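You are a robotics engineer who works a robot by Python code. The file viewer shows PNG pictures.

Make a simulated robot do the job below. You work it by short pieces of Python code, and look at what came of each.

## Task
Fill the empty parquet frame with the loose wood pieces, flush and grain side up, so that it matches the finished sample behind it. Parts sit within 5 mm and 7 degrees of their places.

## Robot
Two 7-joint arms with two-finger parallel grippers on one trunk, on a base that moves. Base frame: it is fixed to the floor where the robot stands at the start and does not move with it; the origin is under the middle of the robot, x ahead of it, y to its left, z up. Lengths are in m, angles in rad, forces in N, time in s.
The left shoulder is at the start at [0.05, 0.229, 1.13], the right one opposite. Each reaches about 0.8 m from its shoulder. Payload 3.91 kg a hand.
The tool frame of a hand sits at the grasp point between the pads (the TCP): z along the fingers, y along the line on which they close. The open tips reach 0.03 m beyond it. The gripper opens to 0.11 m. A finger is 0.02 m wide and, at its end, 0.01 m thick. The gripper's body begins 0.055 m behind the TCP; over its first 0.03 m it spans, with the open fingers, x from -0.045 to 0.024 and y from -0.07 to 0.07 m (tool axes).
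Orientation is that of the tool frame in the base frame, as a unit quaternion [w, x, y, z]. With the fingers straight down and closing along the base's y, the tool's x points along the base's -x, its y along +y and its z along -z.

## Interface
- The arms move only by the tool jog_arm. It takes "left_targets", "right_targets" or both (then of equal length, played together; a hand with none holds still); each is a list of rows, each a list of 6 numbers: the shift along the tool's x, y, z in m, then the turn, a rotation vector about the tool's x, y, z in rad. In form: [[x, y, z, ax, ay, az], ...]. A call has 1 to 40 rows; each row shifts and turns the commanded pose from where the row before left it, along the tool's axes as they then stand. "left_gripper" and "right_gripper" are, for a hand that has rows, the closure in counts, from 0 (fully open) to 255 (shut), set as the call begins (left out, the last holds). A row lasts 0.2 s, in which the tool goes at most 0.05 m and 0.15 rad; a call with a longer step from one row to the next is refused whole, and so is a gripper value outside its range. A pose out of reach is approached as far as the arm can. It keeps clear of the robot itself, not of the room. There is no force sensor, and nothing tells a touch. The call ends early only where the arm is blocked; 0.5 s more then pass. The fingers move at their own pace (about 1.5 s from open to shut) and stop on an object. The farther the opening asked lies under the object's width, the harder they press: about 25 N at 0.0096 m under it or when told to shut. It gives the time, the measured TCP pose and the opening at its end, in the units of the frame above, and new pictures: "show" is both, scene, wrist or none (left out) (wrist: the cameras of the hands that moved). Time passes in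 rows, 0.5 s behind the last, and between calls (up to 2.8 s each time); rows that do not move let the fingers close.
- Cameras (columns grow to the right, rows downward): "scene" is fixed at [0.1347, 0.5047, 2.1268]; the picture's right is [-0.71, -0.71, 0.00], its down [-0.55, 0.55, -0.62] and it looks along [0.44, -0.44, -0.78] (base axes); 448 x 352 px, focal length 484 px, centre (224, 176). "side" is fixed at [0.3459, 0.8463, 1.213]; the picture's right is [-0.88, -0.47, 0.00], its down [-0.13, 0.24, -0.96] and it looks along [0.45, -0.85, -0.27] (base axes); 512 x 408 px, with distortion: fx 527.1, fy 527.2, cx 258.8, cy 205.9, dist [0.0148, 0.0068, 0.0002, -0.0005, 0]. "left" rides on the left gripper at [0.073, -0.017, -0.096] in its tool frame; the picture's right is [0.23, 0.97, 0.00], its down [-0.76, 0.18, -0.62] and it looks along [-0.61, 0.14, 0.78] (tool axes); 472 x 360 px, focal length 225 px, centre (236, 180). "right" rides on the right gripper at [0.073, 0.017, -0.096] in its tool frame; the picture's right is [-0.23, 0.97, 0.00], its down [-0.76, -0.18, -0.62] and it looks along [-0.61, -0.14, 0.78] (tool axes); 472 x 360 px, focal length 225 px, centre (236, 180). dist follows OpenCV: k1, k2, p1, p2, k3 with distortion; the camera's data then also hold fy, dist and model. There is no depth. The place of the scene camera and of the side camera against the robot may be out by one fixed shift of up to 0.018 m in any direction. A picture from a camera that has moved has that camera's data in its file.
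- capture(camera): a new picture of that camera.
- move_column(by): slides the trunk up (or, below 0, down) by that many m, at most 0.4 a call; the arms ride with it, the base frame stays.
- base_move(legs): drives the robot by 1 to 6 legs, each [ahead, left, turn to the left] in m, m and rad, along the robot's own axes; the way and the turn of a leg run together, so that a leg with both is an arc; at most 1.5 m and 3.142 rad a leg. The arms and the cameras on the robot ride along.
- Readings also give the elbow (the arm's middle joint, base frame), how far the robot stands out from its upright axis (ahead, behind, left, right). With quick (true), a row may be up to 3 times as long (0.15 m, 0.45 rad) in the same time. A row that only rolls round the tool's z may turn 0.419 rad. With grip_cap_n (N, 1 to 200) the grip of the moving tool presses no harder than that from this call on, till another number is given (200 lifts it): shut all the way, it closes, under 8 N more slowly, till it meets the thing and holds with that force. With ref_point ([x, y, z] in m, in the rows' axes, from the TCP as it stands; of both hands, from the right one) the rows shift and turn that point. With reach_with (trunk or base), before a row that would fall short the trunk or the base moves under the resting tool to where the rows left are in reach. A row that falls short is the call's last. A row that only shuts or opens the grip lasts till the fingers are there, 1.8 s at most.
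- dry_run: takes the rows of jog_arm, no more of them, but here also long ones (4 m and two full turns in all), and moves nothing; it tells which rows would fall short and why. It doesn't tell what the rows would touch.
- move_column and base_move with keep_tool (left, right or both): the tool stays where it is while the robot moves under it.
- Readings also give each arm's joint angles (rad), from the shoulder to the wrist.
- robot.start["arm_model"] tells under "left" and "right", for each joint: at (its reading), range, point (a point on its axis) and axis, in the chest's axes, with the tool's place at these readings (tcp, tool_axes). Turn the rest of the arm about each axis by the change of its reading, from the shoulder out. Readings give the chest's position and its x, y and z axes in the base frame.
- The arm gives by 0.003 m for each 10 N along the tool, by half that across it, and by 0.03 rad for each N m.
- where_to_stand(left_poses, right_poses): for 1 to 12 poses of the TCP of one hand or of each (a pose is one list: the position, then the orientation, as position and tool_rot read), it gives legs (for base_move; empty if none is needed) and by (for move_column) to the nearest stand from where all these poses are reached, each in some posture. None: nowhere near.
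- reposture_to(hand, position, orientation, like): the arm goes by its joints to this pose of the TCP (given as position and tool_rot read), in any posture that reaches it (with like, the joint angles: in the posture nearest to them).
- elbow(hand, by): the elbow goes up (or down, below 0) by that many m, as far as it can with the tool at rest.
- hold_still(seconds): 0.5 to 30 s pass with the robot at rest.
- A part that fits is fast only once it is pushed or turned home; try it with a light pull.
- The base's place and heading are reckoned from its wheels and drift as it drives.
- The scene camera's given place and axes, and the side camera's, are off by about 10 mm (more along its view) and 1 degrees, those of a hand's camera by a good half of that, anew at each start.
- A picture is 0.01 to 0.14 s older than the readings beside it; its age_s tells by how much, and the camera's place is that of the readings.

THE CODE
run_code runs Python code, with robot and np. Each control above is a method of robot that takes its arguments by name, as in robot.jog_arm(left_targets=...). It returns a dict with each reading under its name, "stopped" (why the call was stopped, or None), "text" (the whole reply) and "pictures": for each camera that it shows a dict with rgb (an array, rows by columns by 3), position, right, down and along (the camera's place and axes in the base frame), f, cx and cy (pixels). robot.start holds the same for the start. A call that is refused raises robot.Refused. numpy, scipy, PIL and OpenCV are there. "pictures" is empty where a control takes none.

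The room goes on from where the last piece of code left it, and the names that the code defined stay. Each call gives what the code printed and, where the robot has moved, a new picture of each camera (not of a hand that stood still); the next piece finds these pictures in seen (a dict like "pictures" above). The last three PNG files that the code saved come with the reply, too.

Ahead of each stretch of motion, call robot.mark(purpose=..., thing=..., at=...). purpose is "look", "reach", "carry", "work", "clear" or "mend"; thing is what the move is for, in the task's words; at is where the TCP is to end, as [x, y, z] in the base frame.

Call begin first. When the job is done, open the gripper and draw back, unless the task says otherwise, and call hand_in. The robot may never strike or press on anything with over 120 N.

Request:
begin()

```text
The code runs in /workdir/runs/start0.
time_s: 0.0
left_position: [0.4775, 0.0862, 1.066]
left_tool_rot: [0.001, 0.0, 1.0, 0.001]
left_width: 0.1101
left_joint angles: [1.763, 0.433, -1.436, 1.532, -1.401, 1.789, -2.012]
left_elbow: [0.3339, 0.341, 1.1912]
right_position: [0.1763, -0.5664, 1.085]
right_tool_rot: [0.0, 0.001, 1.0, 0.001]
right_width: 0.1099
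right_joint angles: [1.941, 0.199, 1.278, 1.894, 1.157, 1.649, 0.979]
right_elbow: [0.3292, -0.31, 1.2442]
trunk travel left (down, up): [-0.35, 0.153]
robot x, y, heading: [-0.0009, -0.0038, -0.001]
stands out: [0.522, 0.295, 0.405, 0.637]
chest position: [0.0005, 0.0005, 1.1296]
chest axes: [[1.0, 0.0, 0.0], [0.0, 1.0, 0.0], [0.0, 0.0, 1.0]]
at 0 s; pictures: scene, right, left, side
```

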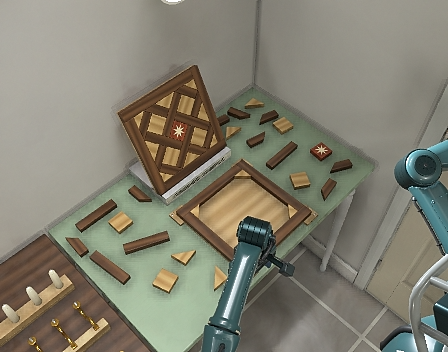

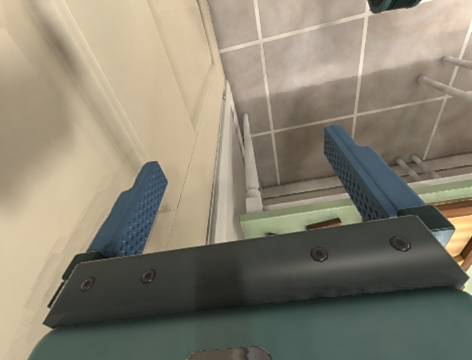

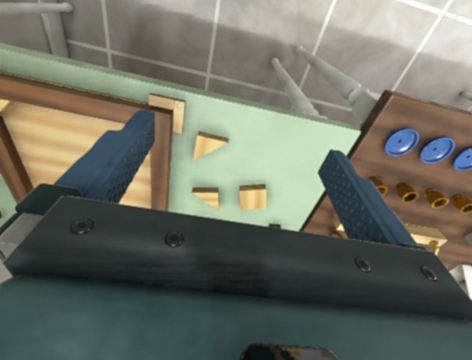

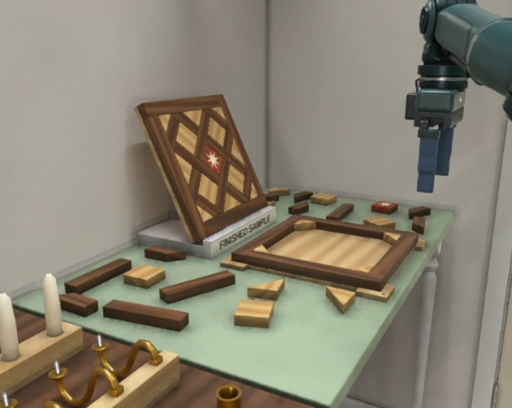

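```python
import cv2, json
from PIL import Image
print(robot.start.keys())
for k,v in robot.start.items():
    if k not in('pictures',): print(k, v if k!='text' else '')
P=robot.start['pictures']
for k,v in P.items():
    print(k,{a:(b if a!='rgb' else b.shape) for a,b in v.items()})
def up(im,box,s,name):
    x0,y0,x1,y1=box
    c=im[y0:y1,x0:x1]
    c=cv2.resize(c,None,fx=s,fy=s,interpolation=cv2.INTER_CUBIC)
    Image.fromarray(c).save(name)
up(P['scene']['rgb'],(50,50,390,330),4,'a.png')
up(P['side']['rgb'],(30,80,470,360),3,'b.png')
up(P['scene']['rgb'],(105,55,245,205),8,'c.png')
```

```text
dict_keys(['stopped', 'text', 'time_s', 'left_position', 'left_tool_rot', 'left_width', 'left_joint angles', 'left_elbow', 'right_position', 'right_tool_rot', 'right_width', 'right_joint angles', 'right_elbow', 'trunk travel left (down, up)', 'robot x, y, heading', 'stands out', 'chest position', 'chest axes', 'pictures', 'arm_model'])
stopped None
text 
time_s 0.0
left_position [0.4775, 0.0862, 1.066]
left_tool_rot [0.001, 0.0, 1.0, 0.001]
left_width 0.1101
left_joint angles [1.763, 0.433, -1.436, 1.532, -1.401, 1.789, -2.012]
left_elbow [0.3339, 0.341, 1.1912]
right_position [0.1763, -0.5664, 1.085]
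right_tool_rot [0.0, 0.001, 1.0, 0.001]
right_width 0.1099
right_joint angles [1.941, 0.199, 1.278, 1.894, 1.157, 1.649, 0.979]
right_elbow [0.3292, -0.31, 1.2442]
trunk travel left (down, up) [-0.35, 0.153]
robot x, y, heading [-0.0009, -0.0038, -0.001]
stands out [0.522, 0.295, 0.405, 0.637]
chest position [0.0005, 0.0005, 1.1296]
chest axes [[1.0, 0.0, 0.0], [0.0, 1.0, 0.0], [0.0, 0.0, 1.0]]
arm_model {'left': {'at': [1.76296, 0.43371, -1.43641, 1.53222, -1.40202, 1.78949, -2.01271], 'range': [[-1.15192, 2.96706], [-0.40143, 2.56563], [-2.56563, 2.56563], [0.03491, 2.51327], [-2.86234, 2.86234], [-2.00713, 2.00713], [-3.00197, 3.00197]], 'point': [[0.05, 0.1646, 0.0], [0.05, 0.229, 0.0], [0.1328, 0.2681, 0.0161], [0.3338, 0.3413, 0.058], [0.3913, 0.2657, 0.0822], [0.4765, 0.0857, 0.1266], [0.4765, 0.0856, 0.0716]], 'axis': [[0.0, -1.0, 0.0], [-0.191, 0.0, 0.9816], [-0.8907, -0.4202, -0.1733], [0.2446, -0.1216, -0.962], [-0.4172, 0.8824, -0.2177], [0.9039, 0.4277, 0.0011], [-0.0013, 0.0002, 1.0]], 'slides': [False, False, False, False, False, False, False], 'tcp': [0.4767, 0.0856, -0.0634], 'tool_axes': [[-1.0, 0.0001, -0.0013], [0.0001, 1.0, -0.0002], [0.0013, -0.0002, -1.0]]}, 'right': {'at': [1.9415, 0.19809, 1.27688, 1.89438, 1.15698, 1.64899, 0.97843], 'range': [[-1.15192, 2.96706], [-0.40143, 2.56563], [-2.56563, 2.56563], [0.03491, 2.51327], [-2.86234, 2.86234], [-2.00713, 2.00713], [-3.00197, 3.00197]], 'point': [[0.05, -0.1646, 0.0], [0.05, -0.229, 0.0], [0.135, -0.2473, 0.033], [0.3277, -0.3088, 0.1142], [0.2898, -0.3979, 0.1297], [0.1762, -0.5666, 0.1457], [0.1762, -0.5666, 0.0907]], 'axis': [[0.0, -1.0, 0.0], [0.3623, 0.0, -0.9321], [0.9138, -0.1969, 0.3552], [0.2936, -0.284, -0.9128], [-0.5566, -0.8271, 0.0783], [0.8296, -0.5583, 0.0], [0.0, -0.0001, -1.0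]], 'slides': [False, False, False, False, False, False, False], 'tcp': [0.1762, -0.5666, -0.0443], 'tool_axes': [[-1.0, -0.0001, 0.0], [-0.0001, 1.0, -0.0001], [0.0, -0.0001, -1.0]]}}
scene {'position': array([0.1347, 0.5047, 2.1268]), 'right': array([-0.7077, -0.7065,  0.    ]), 'down': array([-0.5538,  0.5547, -0.6209]), 'along': array([ 0.4387, -0.4394, -0.7839]), 'f': 483.6, 'cx': 224.0, 'cy': 176.0, 'age_s': 0.102, 'rgb': (352, 448, 3)}
right {'position': array([ 0.1033, -0.5489,  1.1819]), 'right': array([2.274e-01, 9.738e-01, 6.000e-04]), 'down': array([ 0.7619, -0.1783,  0.6228]), 'along': array([ 0.6066, -0.1412, -0.7824]), 'f': 224.7, 'cx': 236.0, 'cy': 180.0, 'age_s': 0.102, 'rgb': (360, 472, 3)}
left {'position': array([0.4045, 0.0671, 1.1615]), 'right': array([-0.2277,  0.9738, -0.0017]), 'down': array([0.7601, 0.1789, 0.6246]), 'along': array([ 0.6085,  0.141 , -0.7809]), 'f': 224.7, 'cx': 236.0, 'cy': 180.0, 'age_s': 0.131, 'rgb': (360, 472, 3)}
side {'position': array([0.3459, 0.8463, 1.213 ]), 'right': array([-0.8817, -0.4718,  0.    ]), 'down': array([-0.1287,  0.2406, -0.962 ]), 'along': array([ 0.4539, -0.8482, -0.2729]), 'f': 527.1, 'cx': 258.8, 'cy': 205.9, 'fy': 527.2, 'dist': array([ 0.0148,  0.0068,  0.0002, -0.0005,  0.    ]), 'model': 'radial', 'age_s': 0.114, 'rgb': (408, 512, 3)}
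at 0 s; pictures: a.png, b.png, c.png
```

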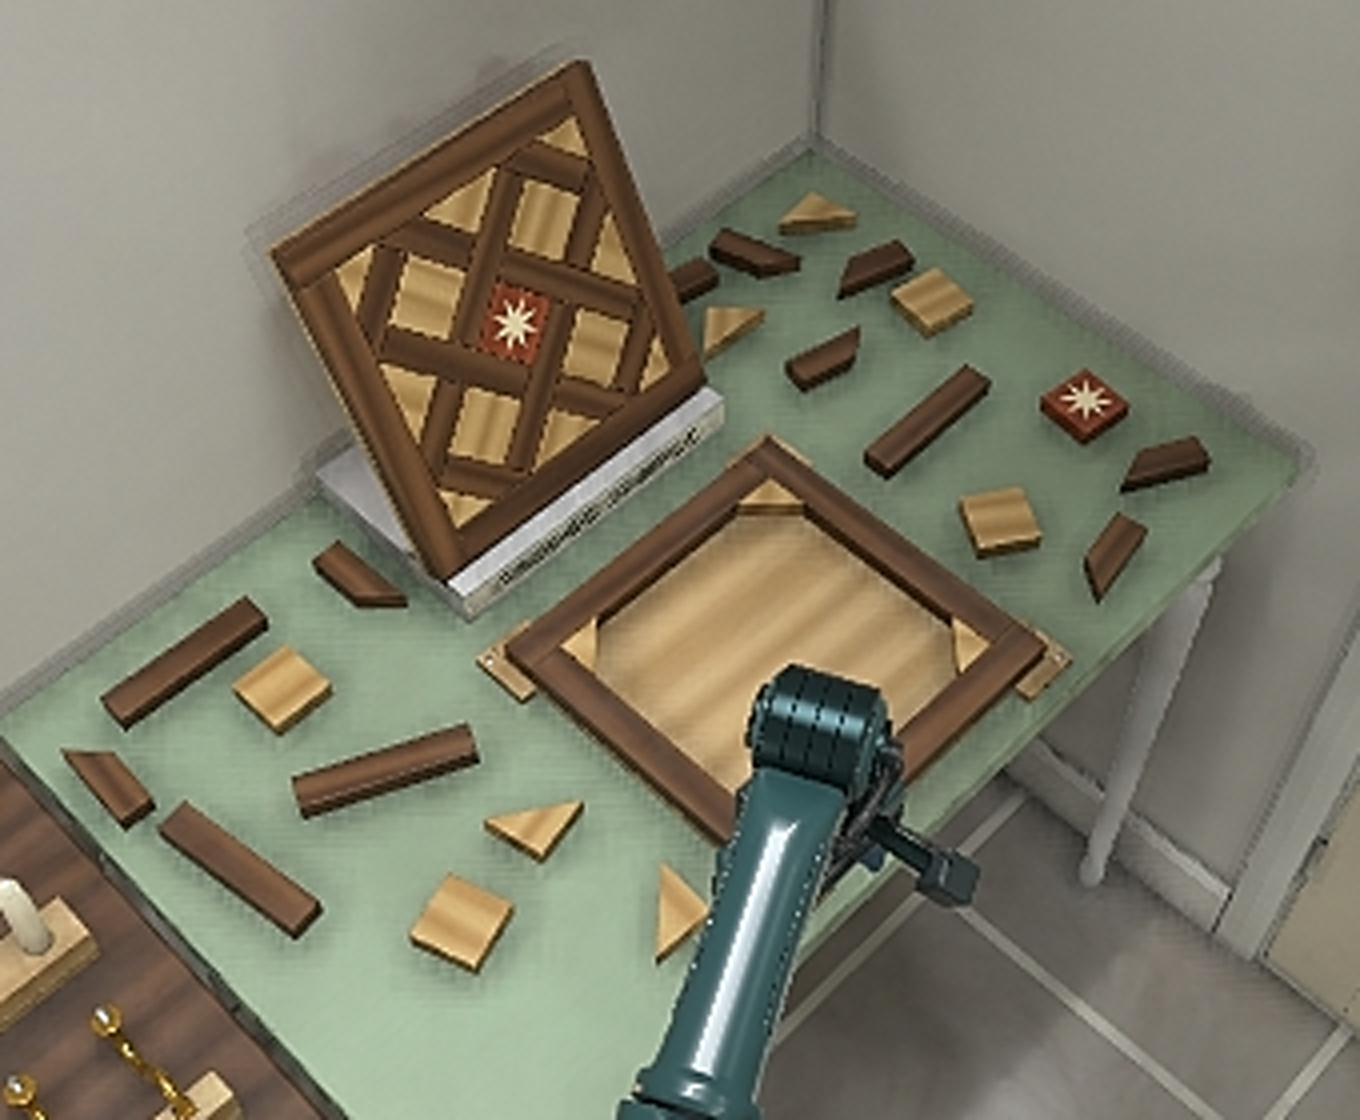

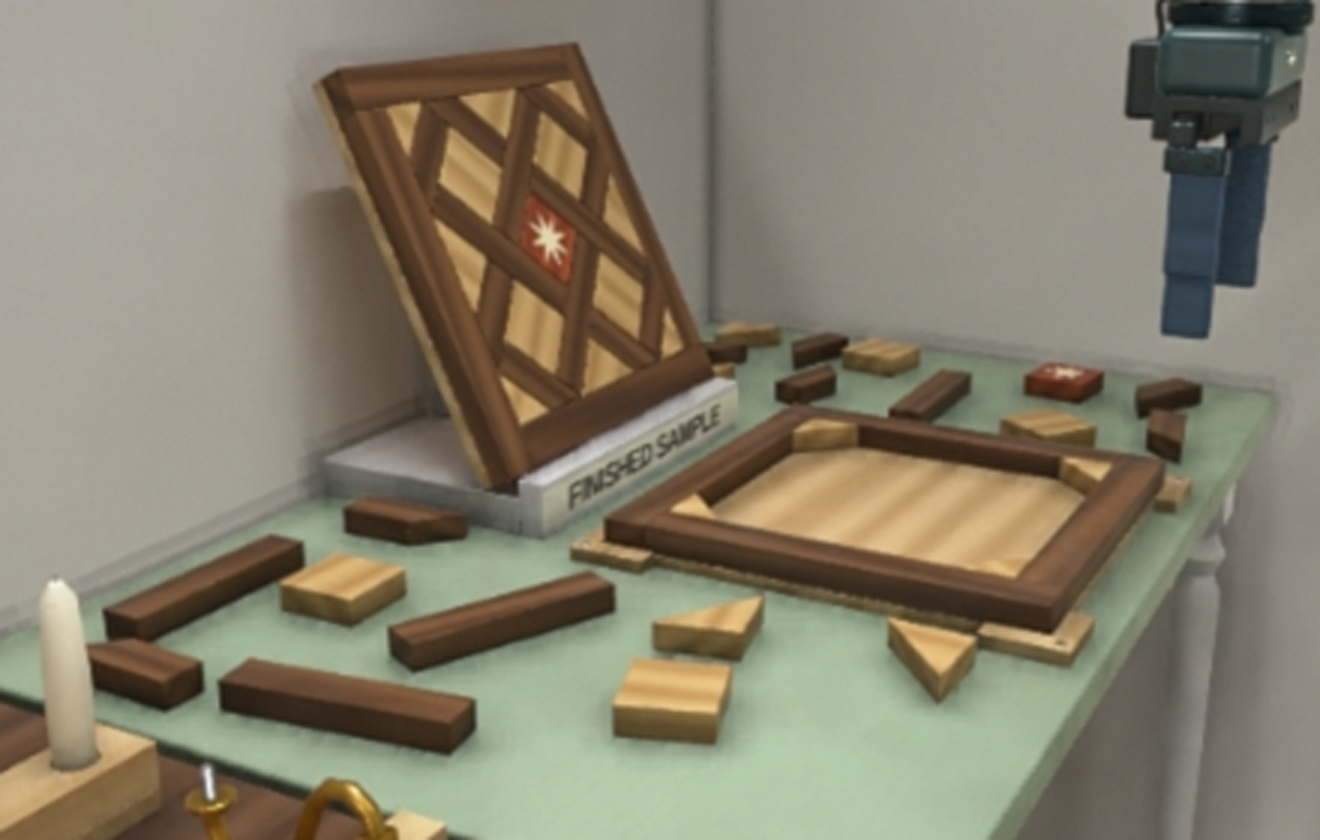

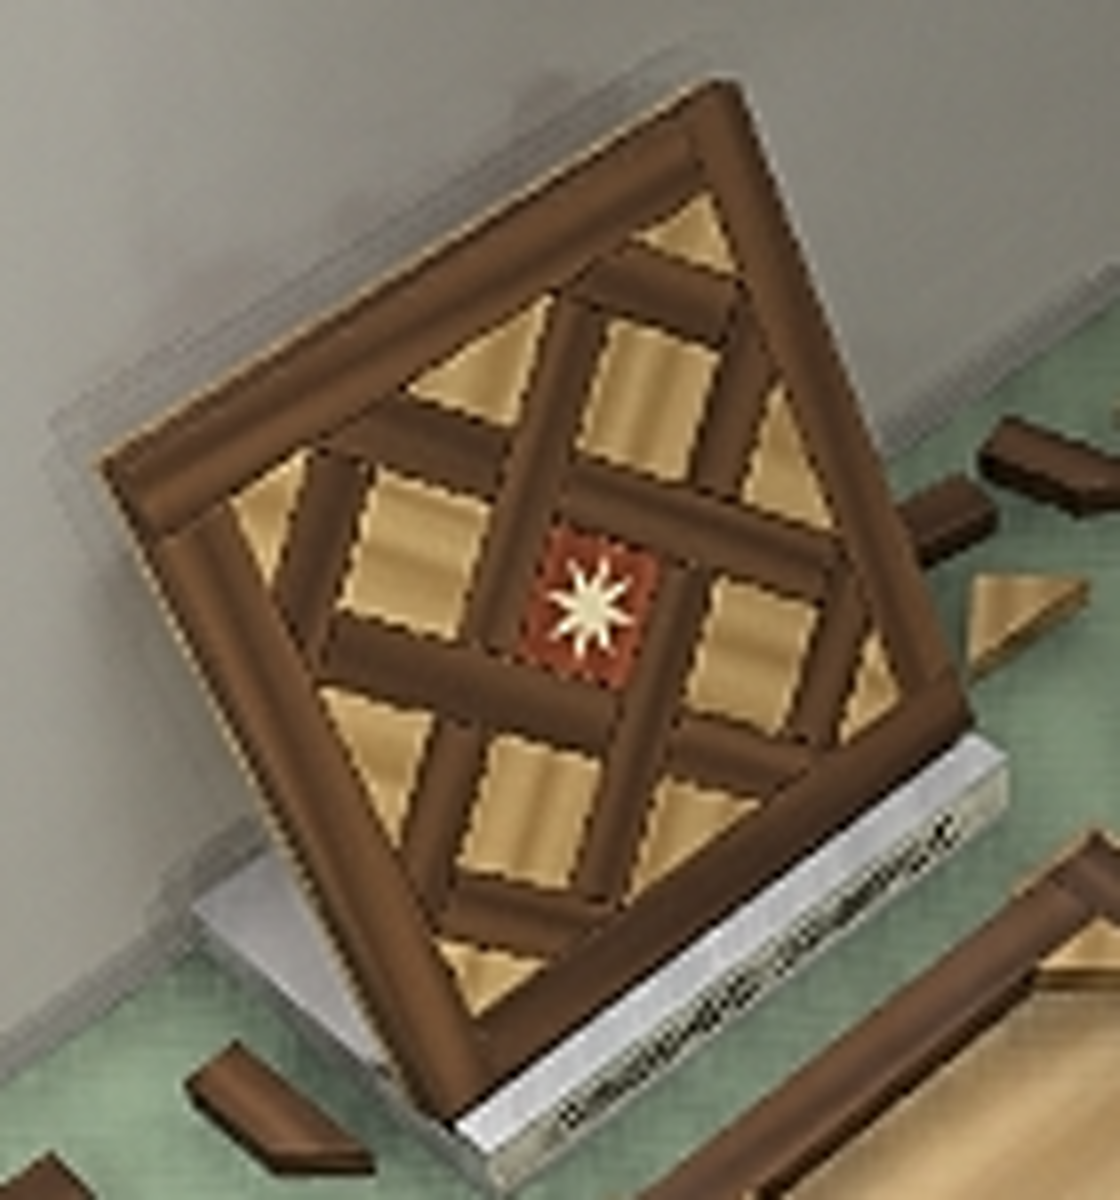

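```python
def avg(cam,n=8):
    ims=[];
    for i in range(n):
        r=robot.capture(camera=cam); p=r['pictures'][cam]; ims.append(p['rgb'].astype(float))
    q=dict(p); q['all']=ims; q['rgb']=np.mean(ims,0); return q
S0=avg('scene',10); D0=avg('side',10); L0=avg('left',6)
print(np.std(S0['all'],0).mean(), np.std(D0['all'],0).mean(), np.std(L0['all'],0).mean())
def u8(a): return np.clip(a,0,255).astype(np.uint8)
def save(a,n): Image.fromarray(u8(a)).save(n)
# rectify sample: corners of the inner opening (in c.png px)
def c2p(x,y): return [105+(x+.5)/8-.5,55+(y+.5)/8-.5]
src=np.float32([c2p(228,497),c2p(710,190),c2p(905,700),c2p(477,1022)])
dst=np.float32([[150,150],[850,150],[850,850],[150,850]])
H=cv2.getPerspectiveTransform(src,dst)
w=cv2.warpPerspective(S0['rgb'],H,(1000,1000),flags=cv2.INTER_CUBIC)
save(255*(np.clip(w,0,255)/255)**0.7,'a.png')
def b2p(x,y): return [30+(x+.5)/3-.5,80+(y+.5)/3-.5]
src=np.float32([b2p(385,108),b2p(572,80),b2p(688,346),b2p(519,429)])
H=cv2.getPerspectiveTransform(src,dst)
w=cv2.warpPerspective(D0['rgb'],H,(1000,1000),flags=cv2.INTER_CUBIC)
save(255*(np.clip(w,0,255)/255)**0.7,'b.png')
r=robot.capture(camera='scene'); print(r['text'])
```

```text
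0.7160344922973501 0.7286598422576122 3.918120455938998
taken
at 0 s; pictures: a.png, b.png
```

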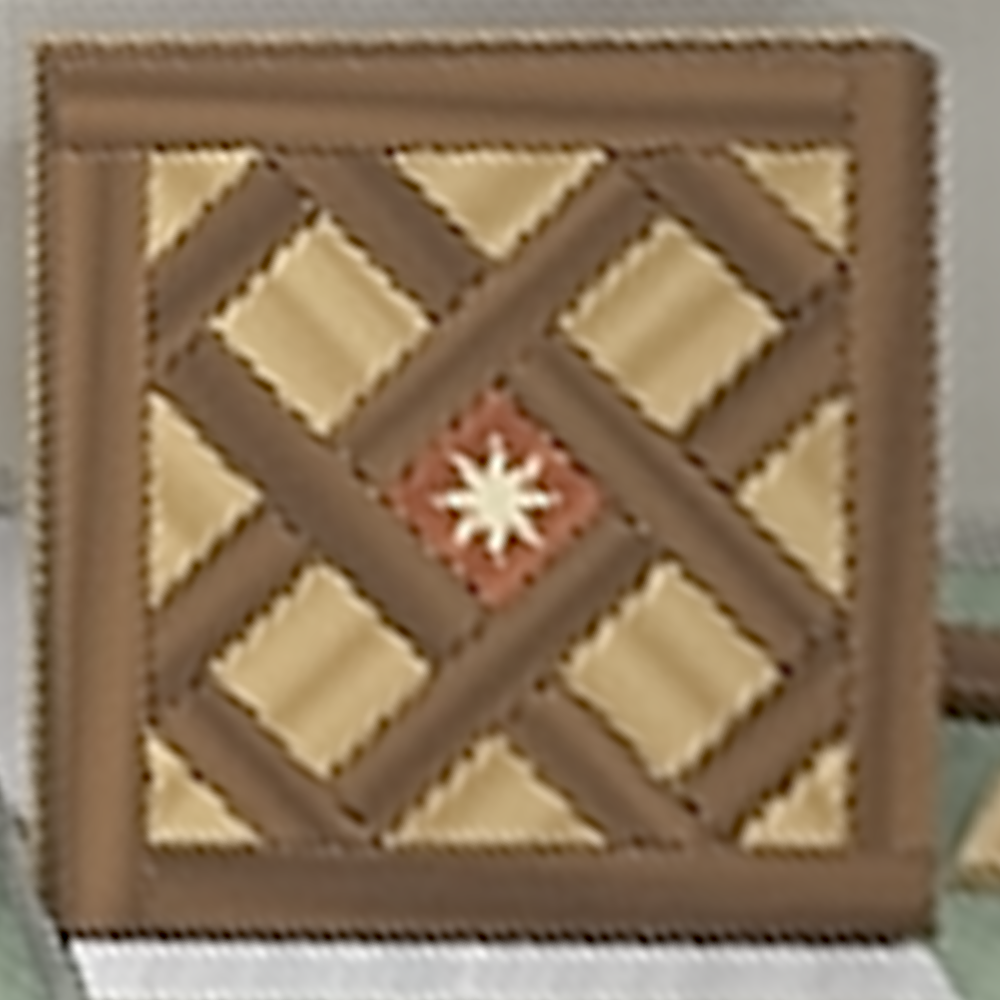

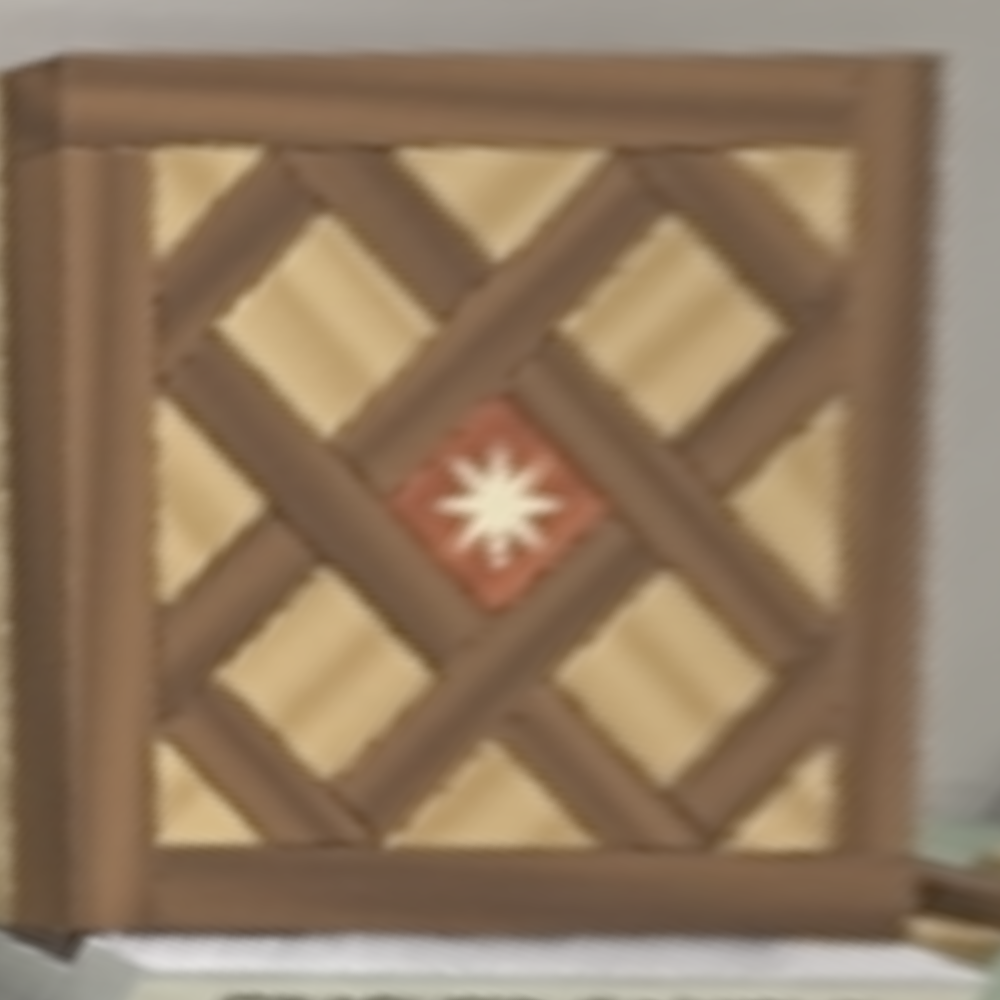

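```python
from scipy.spatial.transform import Rotation as Rot
from scipy.optimize import least_squares
def camR(c):
    R=np.array([c['right'],c['down'],c['along']],float).T
    U,_,Vt=np.linalg.svd(R); return U@Vt
def ray(c,uv):
    x=(uv[0]-c['cx'])/c['f']; y=(uv[1]-c['cy'])/c.get('fy',c['f'])
    if 'dist' in c:
        r2=x*x+y*y; k=1+c['dist'][0]*r2+c['dist'][1]*r2*r2; x/=k;y/=k
    d=camR(c)@np.array([x,y,1]); return np.array(c['position']),d/np.linalg.norm(d)
def tri(*obs):
    A=np.zeros((3,3));b=np.zeros(3)
    for c,uv in obs:
        o,d=ray(c,uv); M=np.eye(3)-np.outer(d,d); A+=M;b+=M@o
    X=np.linalg.solve(A,b)
    return X,[float(np.linalg.norm(np.cross(X-ray(c,uv)[0],ray(c,uv)[1]))) for c,uv in obs]
def a2p(x,y): return [50+(x+.5)/4-.5,50+(y+.5)/4-.5]
np.set_printoptions(precision=4,suppress=True,linewidth=160)
for n,a,b in [('frame far-left',(505,650),(607,518)),('far-right',(768,436),(795,404)),('near-right',(1048,642),(1164,461)),('star',(1085,398),(1065,373)),('sq',(462,917),(674,682)),('sq2',(283,683),(344,574)),('sample TL',(277,255),(335,78)),('sample TR',(582,62),(577,44)),('sample star',(516,322),(547,238)),('sampleBL',(445,577),(517,480)),('tri',(665,866),(890,620))]:
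    print(n,tri((S0,a2p(*a)),(D0,b2p(*b))))
up(u8(S0['rgb']),(205,85,365,215),8,'a.png')
up(u8(S0['rgb']),(55,175,245,305),7,'b.png')
up(u8(L0['rgb']),(0,40,340,250),4,'c.png')
```

```text
frame far-left (array([ 0.8631, -0.0057,  0.8336]), [0.00011917364642771537, 0.00011917364642759386])
far-right (array([ 0.8701, -0.322 ,  0.8291]), [0.0018555260340015526, 0.0018555260340015454])
near-right (array([ 0.5627, -0.3259,  0.8256]), [0.0012798987118833576, 0.0012798987118833015])
star (array([ 0.7051, -0.5633,  0.8184]), [0.0015973232122328416, 0.0015973232122329219])
sq (array([0.7142, 0.1706, 0.8257]), [0.001292041586374723, 0.0012920415863749595])
sq2 (array([0.9692, 0.1376, 0.8256]), [0.00043046221039288654, 0.0004304622103929148])
sample TL (array([ 1.084 , -0.0107,  1.1164]), [0.004385544535918204, 0.004385544535918405])
sample TR (array([ 1.0812, -0.318 ,  1.1214]), [0.005383771751557679, 0.005383771751557514])
sample star (array([ 1.0124, -0.1667,  0.9841]), [0.001138699164293882, 0.0011386991642938298])
sampleBL (array([ 0.9437, -0.0149,  0.845 ]), [0.0020961556146491898, 0.0020961556146490983])
tri (array([0.6418, 0.0348, 0.8219]), [0.003121861089480187, 0.003121861089480252])
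at 0 s; pictures: a.png, b.png, c.png
```

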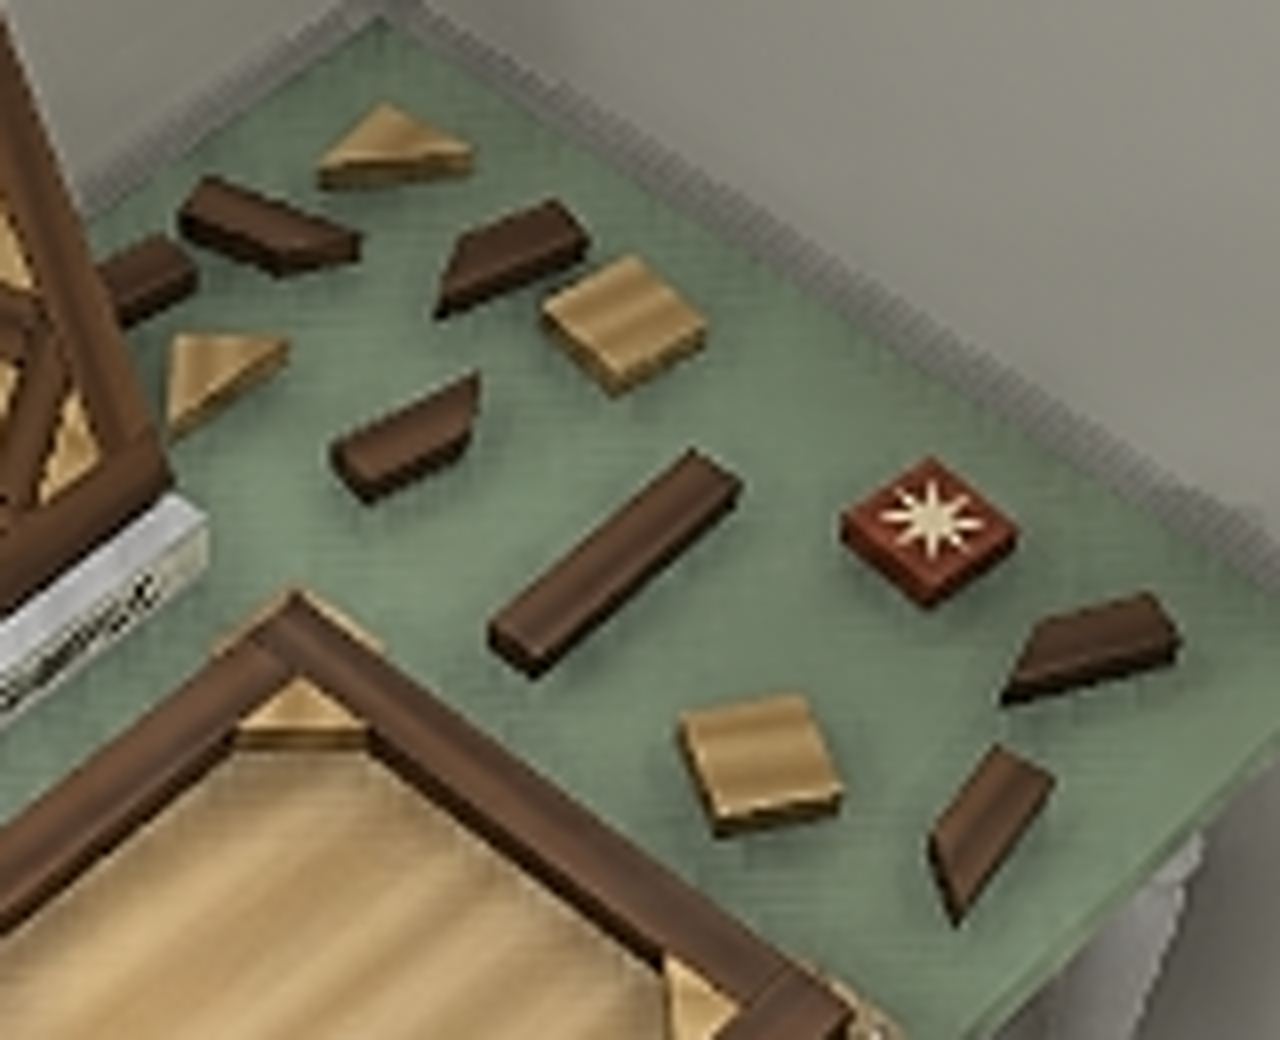

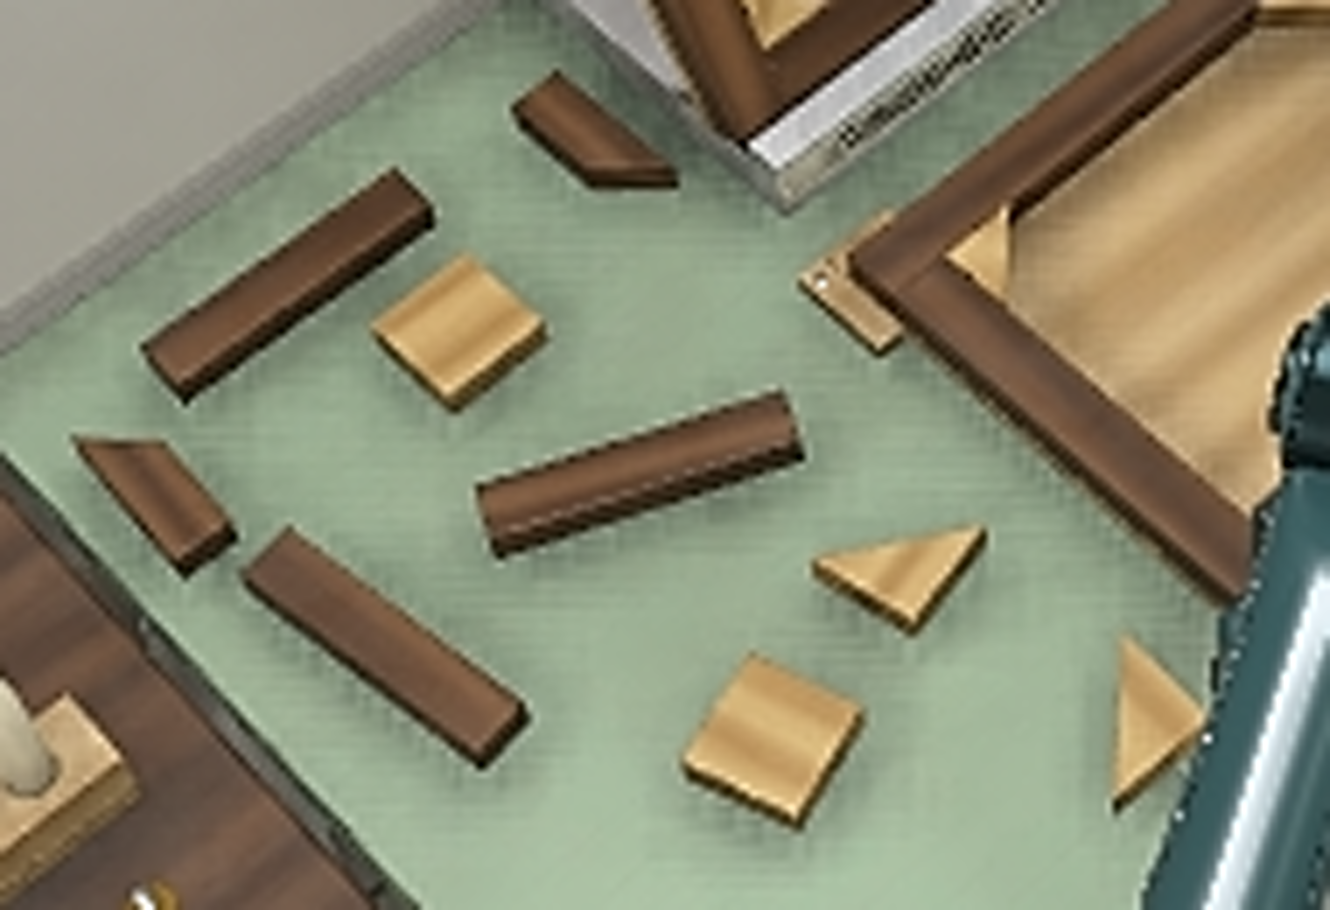

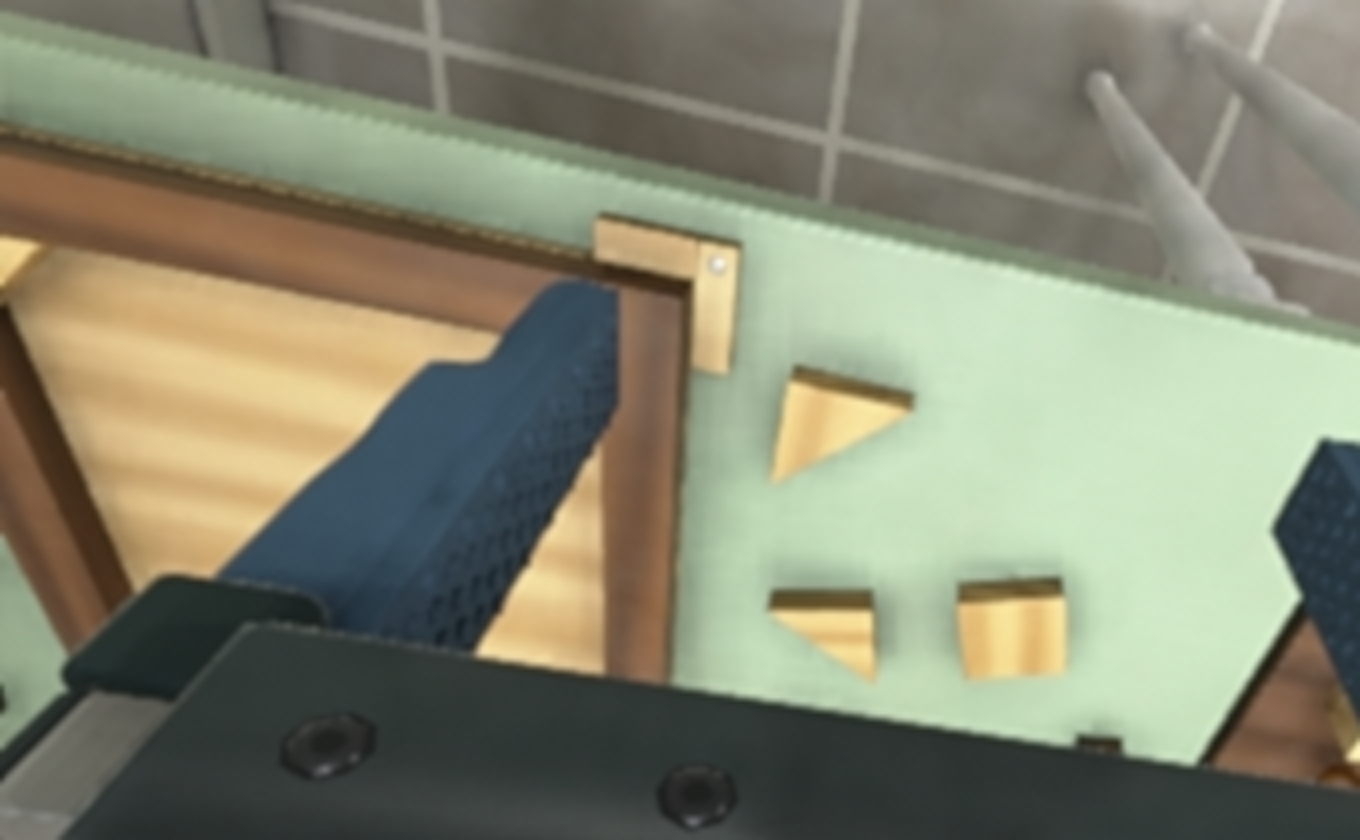

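```python
def proj(c,X):
    X=np.asarray(X,float); Y=(X-np.array(c['position']))@camR(c)
    x=Y[...,0]/Y[...,2]; y=Y[...,1]/Y[...,2]
    if 'dist' in c:
        d=c['dist']; r2=x*x+y*y; k=1+d[0]*r2+d[1]*r2*r2
        x,y=x*k+2*d[2]*x*y+d[3]*(r2+2*x*x), y*k+d[2]*(r2+2*y*y)+2*d[3]*x*y
    return np.stack([x*c['f']+c['cx'],y*c.get('fy',c['f'])+c['cy']],-1)
def topview(c,z,xr,yr,res=0.001,grid=0.05):
    xs=np.arange(xr[1],xr[0],-res); ys=np.arange(yr[1],yr[0],-res)
    X=np.stack(list(np.meshgrid(xs,ys,indexing='ij'))+[np.full((len(xs),len(ys)),z)],-1)
    uv=proj(c,X).astype(np.float32)
    im=u8(cv2.remap(c['rgb'].astype(np.float32),uv[...,0],uv[...,1],cv2.INTER_CUBIC)).copy()
    if grid:
        for x in np.arange(np.ceil(xr[0]/grid)*grid,xr[1],grid):
            r=int(round((xr[1]-x)/res)); cv2.putText(im,'%.2f'%x,(0,r+4),0,0.45,(255,255,0),1)
            for y in np.arange(np.ceil(yr[0]/grid)*grid,yr[1],grid):
                cc=int(round((yr[1]-y)/res)); cv2.drawMarker(im,(cc,r),(0,0,255),cv2.MARKER_CROSS,6)
        for y in np.arange(np.ceil(yr[0]/grid)*grid,yr[1],grid):
            cc=int(round((yr[1]-y)/res)); cv2.putText(im,'%.2f'%y,(cc-20,12),0,0.4,(255,255,0),1)
    return im
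save(topview(S0,0.822,(0.45,1.2),(-0.75,0.45),0.0008),'a.png')
```

```text
at 0 s; pictures: a.png
```

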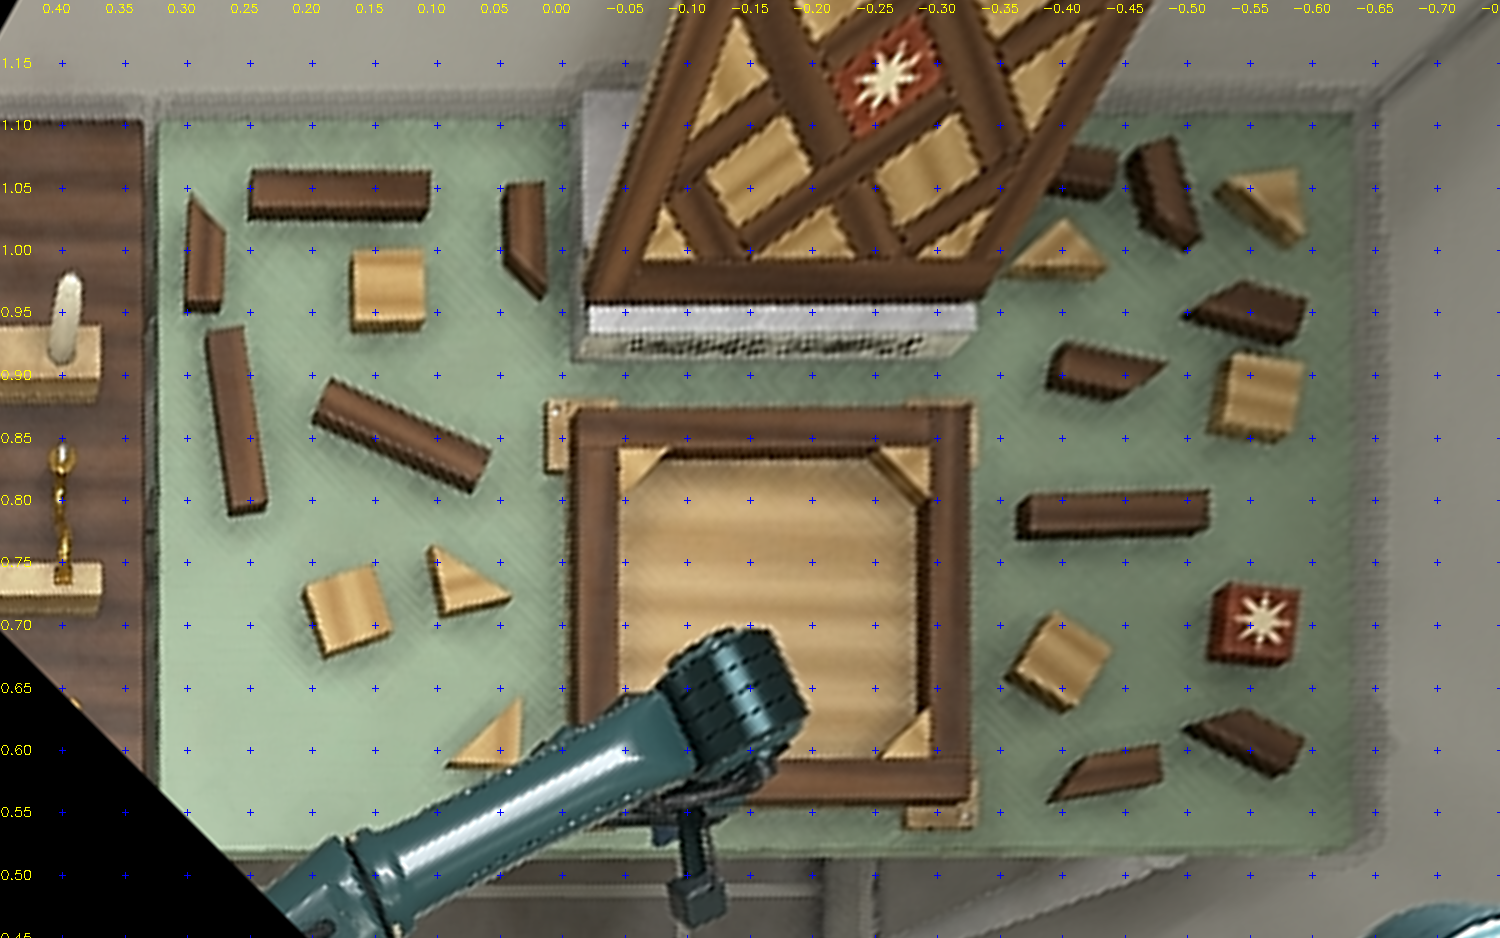

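```python
def Rdown(yaw,tilt=0.0):
    # yaw: direction (base) in which the camera looks = -tool x ; tilt: fingers lean towards that direction
    R0=np.diag([-1.,1,-1])
    return Rot.from_euler('z',yaw).as_matrix()@Rot.from_euler('y',-tilt).as_matrix()@R0
def quat(R):
    q=Rot.from_matrix(R).as_quat(); return [q[3],q[0],q[1],q[2]]
def q2R(q): return Rot.from_quat([q[1],q[2],q[3],q[0]]).as_matrix()
def pose(p,R): return [float(x) for x in list(p)+list(quat(R))]
d=np.radians
for nm,kw in [('far left',dict(left_poses=[pose([1.045,0.175,0.84],Rdown(0))])),
 ('far right',dict(right_poses=[pose([1.05,-0.57,0.84],Rdown(0))])),
 ('far right tilt',dict(right_poses=[pose([1.05,-0.57,0.84],Rdown(0,d(25)))])),
 ('both',dict(left_poses=[pose([1.045,0.175,0.84],Rdown(0)),pose([0.99,0.285,0.84],Rdown(0))],right_poses=[pose([1.05,-0.57,0.84],Rdown(0))])),
 ('mid',dict(left_poses=[pose([0.95,0.175,0.84],Rdown(0))])),
 ('mid2',dict(left_poses=[pose([0.85,0.175,0.84],Rdown(0))])),
 ]:
    try: print(nm,robot.where_to_stand(**kw)['text'])
    except Exception as e: print(nm,e)
up(u8(S0['rgb']),(300,120,448,352),5,'a.png')
R0_=avg('right',6)
up(u8(R0_['rgb']),(0,0,472,260),3,'b.png')
up(u8(L0['rgb']),(0,0,472,360),3,'c.png')
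```

```text
far left legs: [[0.3, 0.075, 0.0], [0.0, 0.0, -1.047]]
by: -0.1
far right legs: [[0.3, -0.3, 0.0], [0.0, 0.0, 1.047]]
by: -0.1
far right tilt legs: [[0.3, -0.3, 0.0], [0.0, 0.0, 1.047]]
by: -0.1
both legs: None
by: None
mid legs: [[0.375, 0.0, 0.0], [0.0, 0.0, -0.262]]
by: -0.1
mid2 legs: [[0.375, 0.0, 0.0]]
by: 0.0
at 0 s; pictures: scene, side, a.png, b.png, c.png
```

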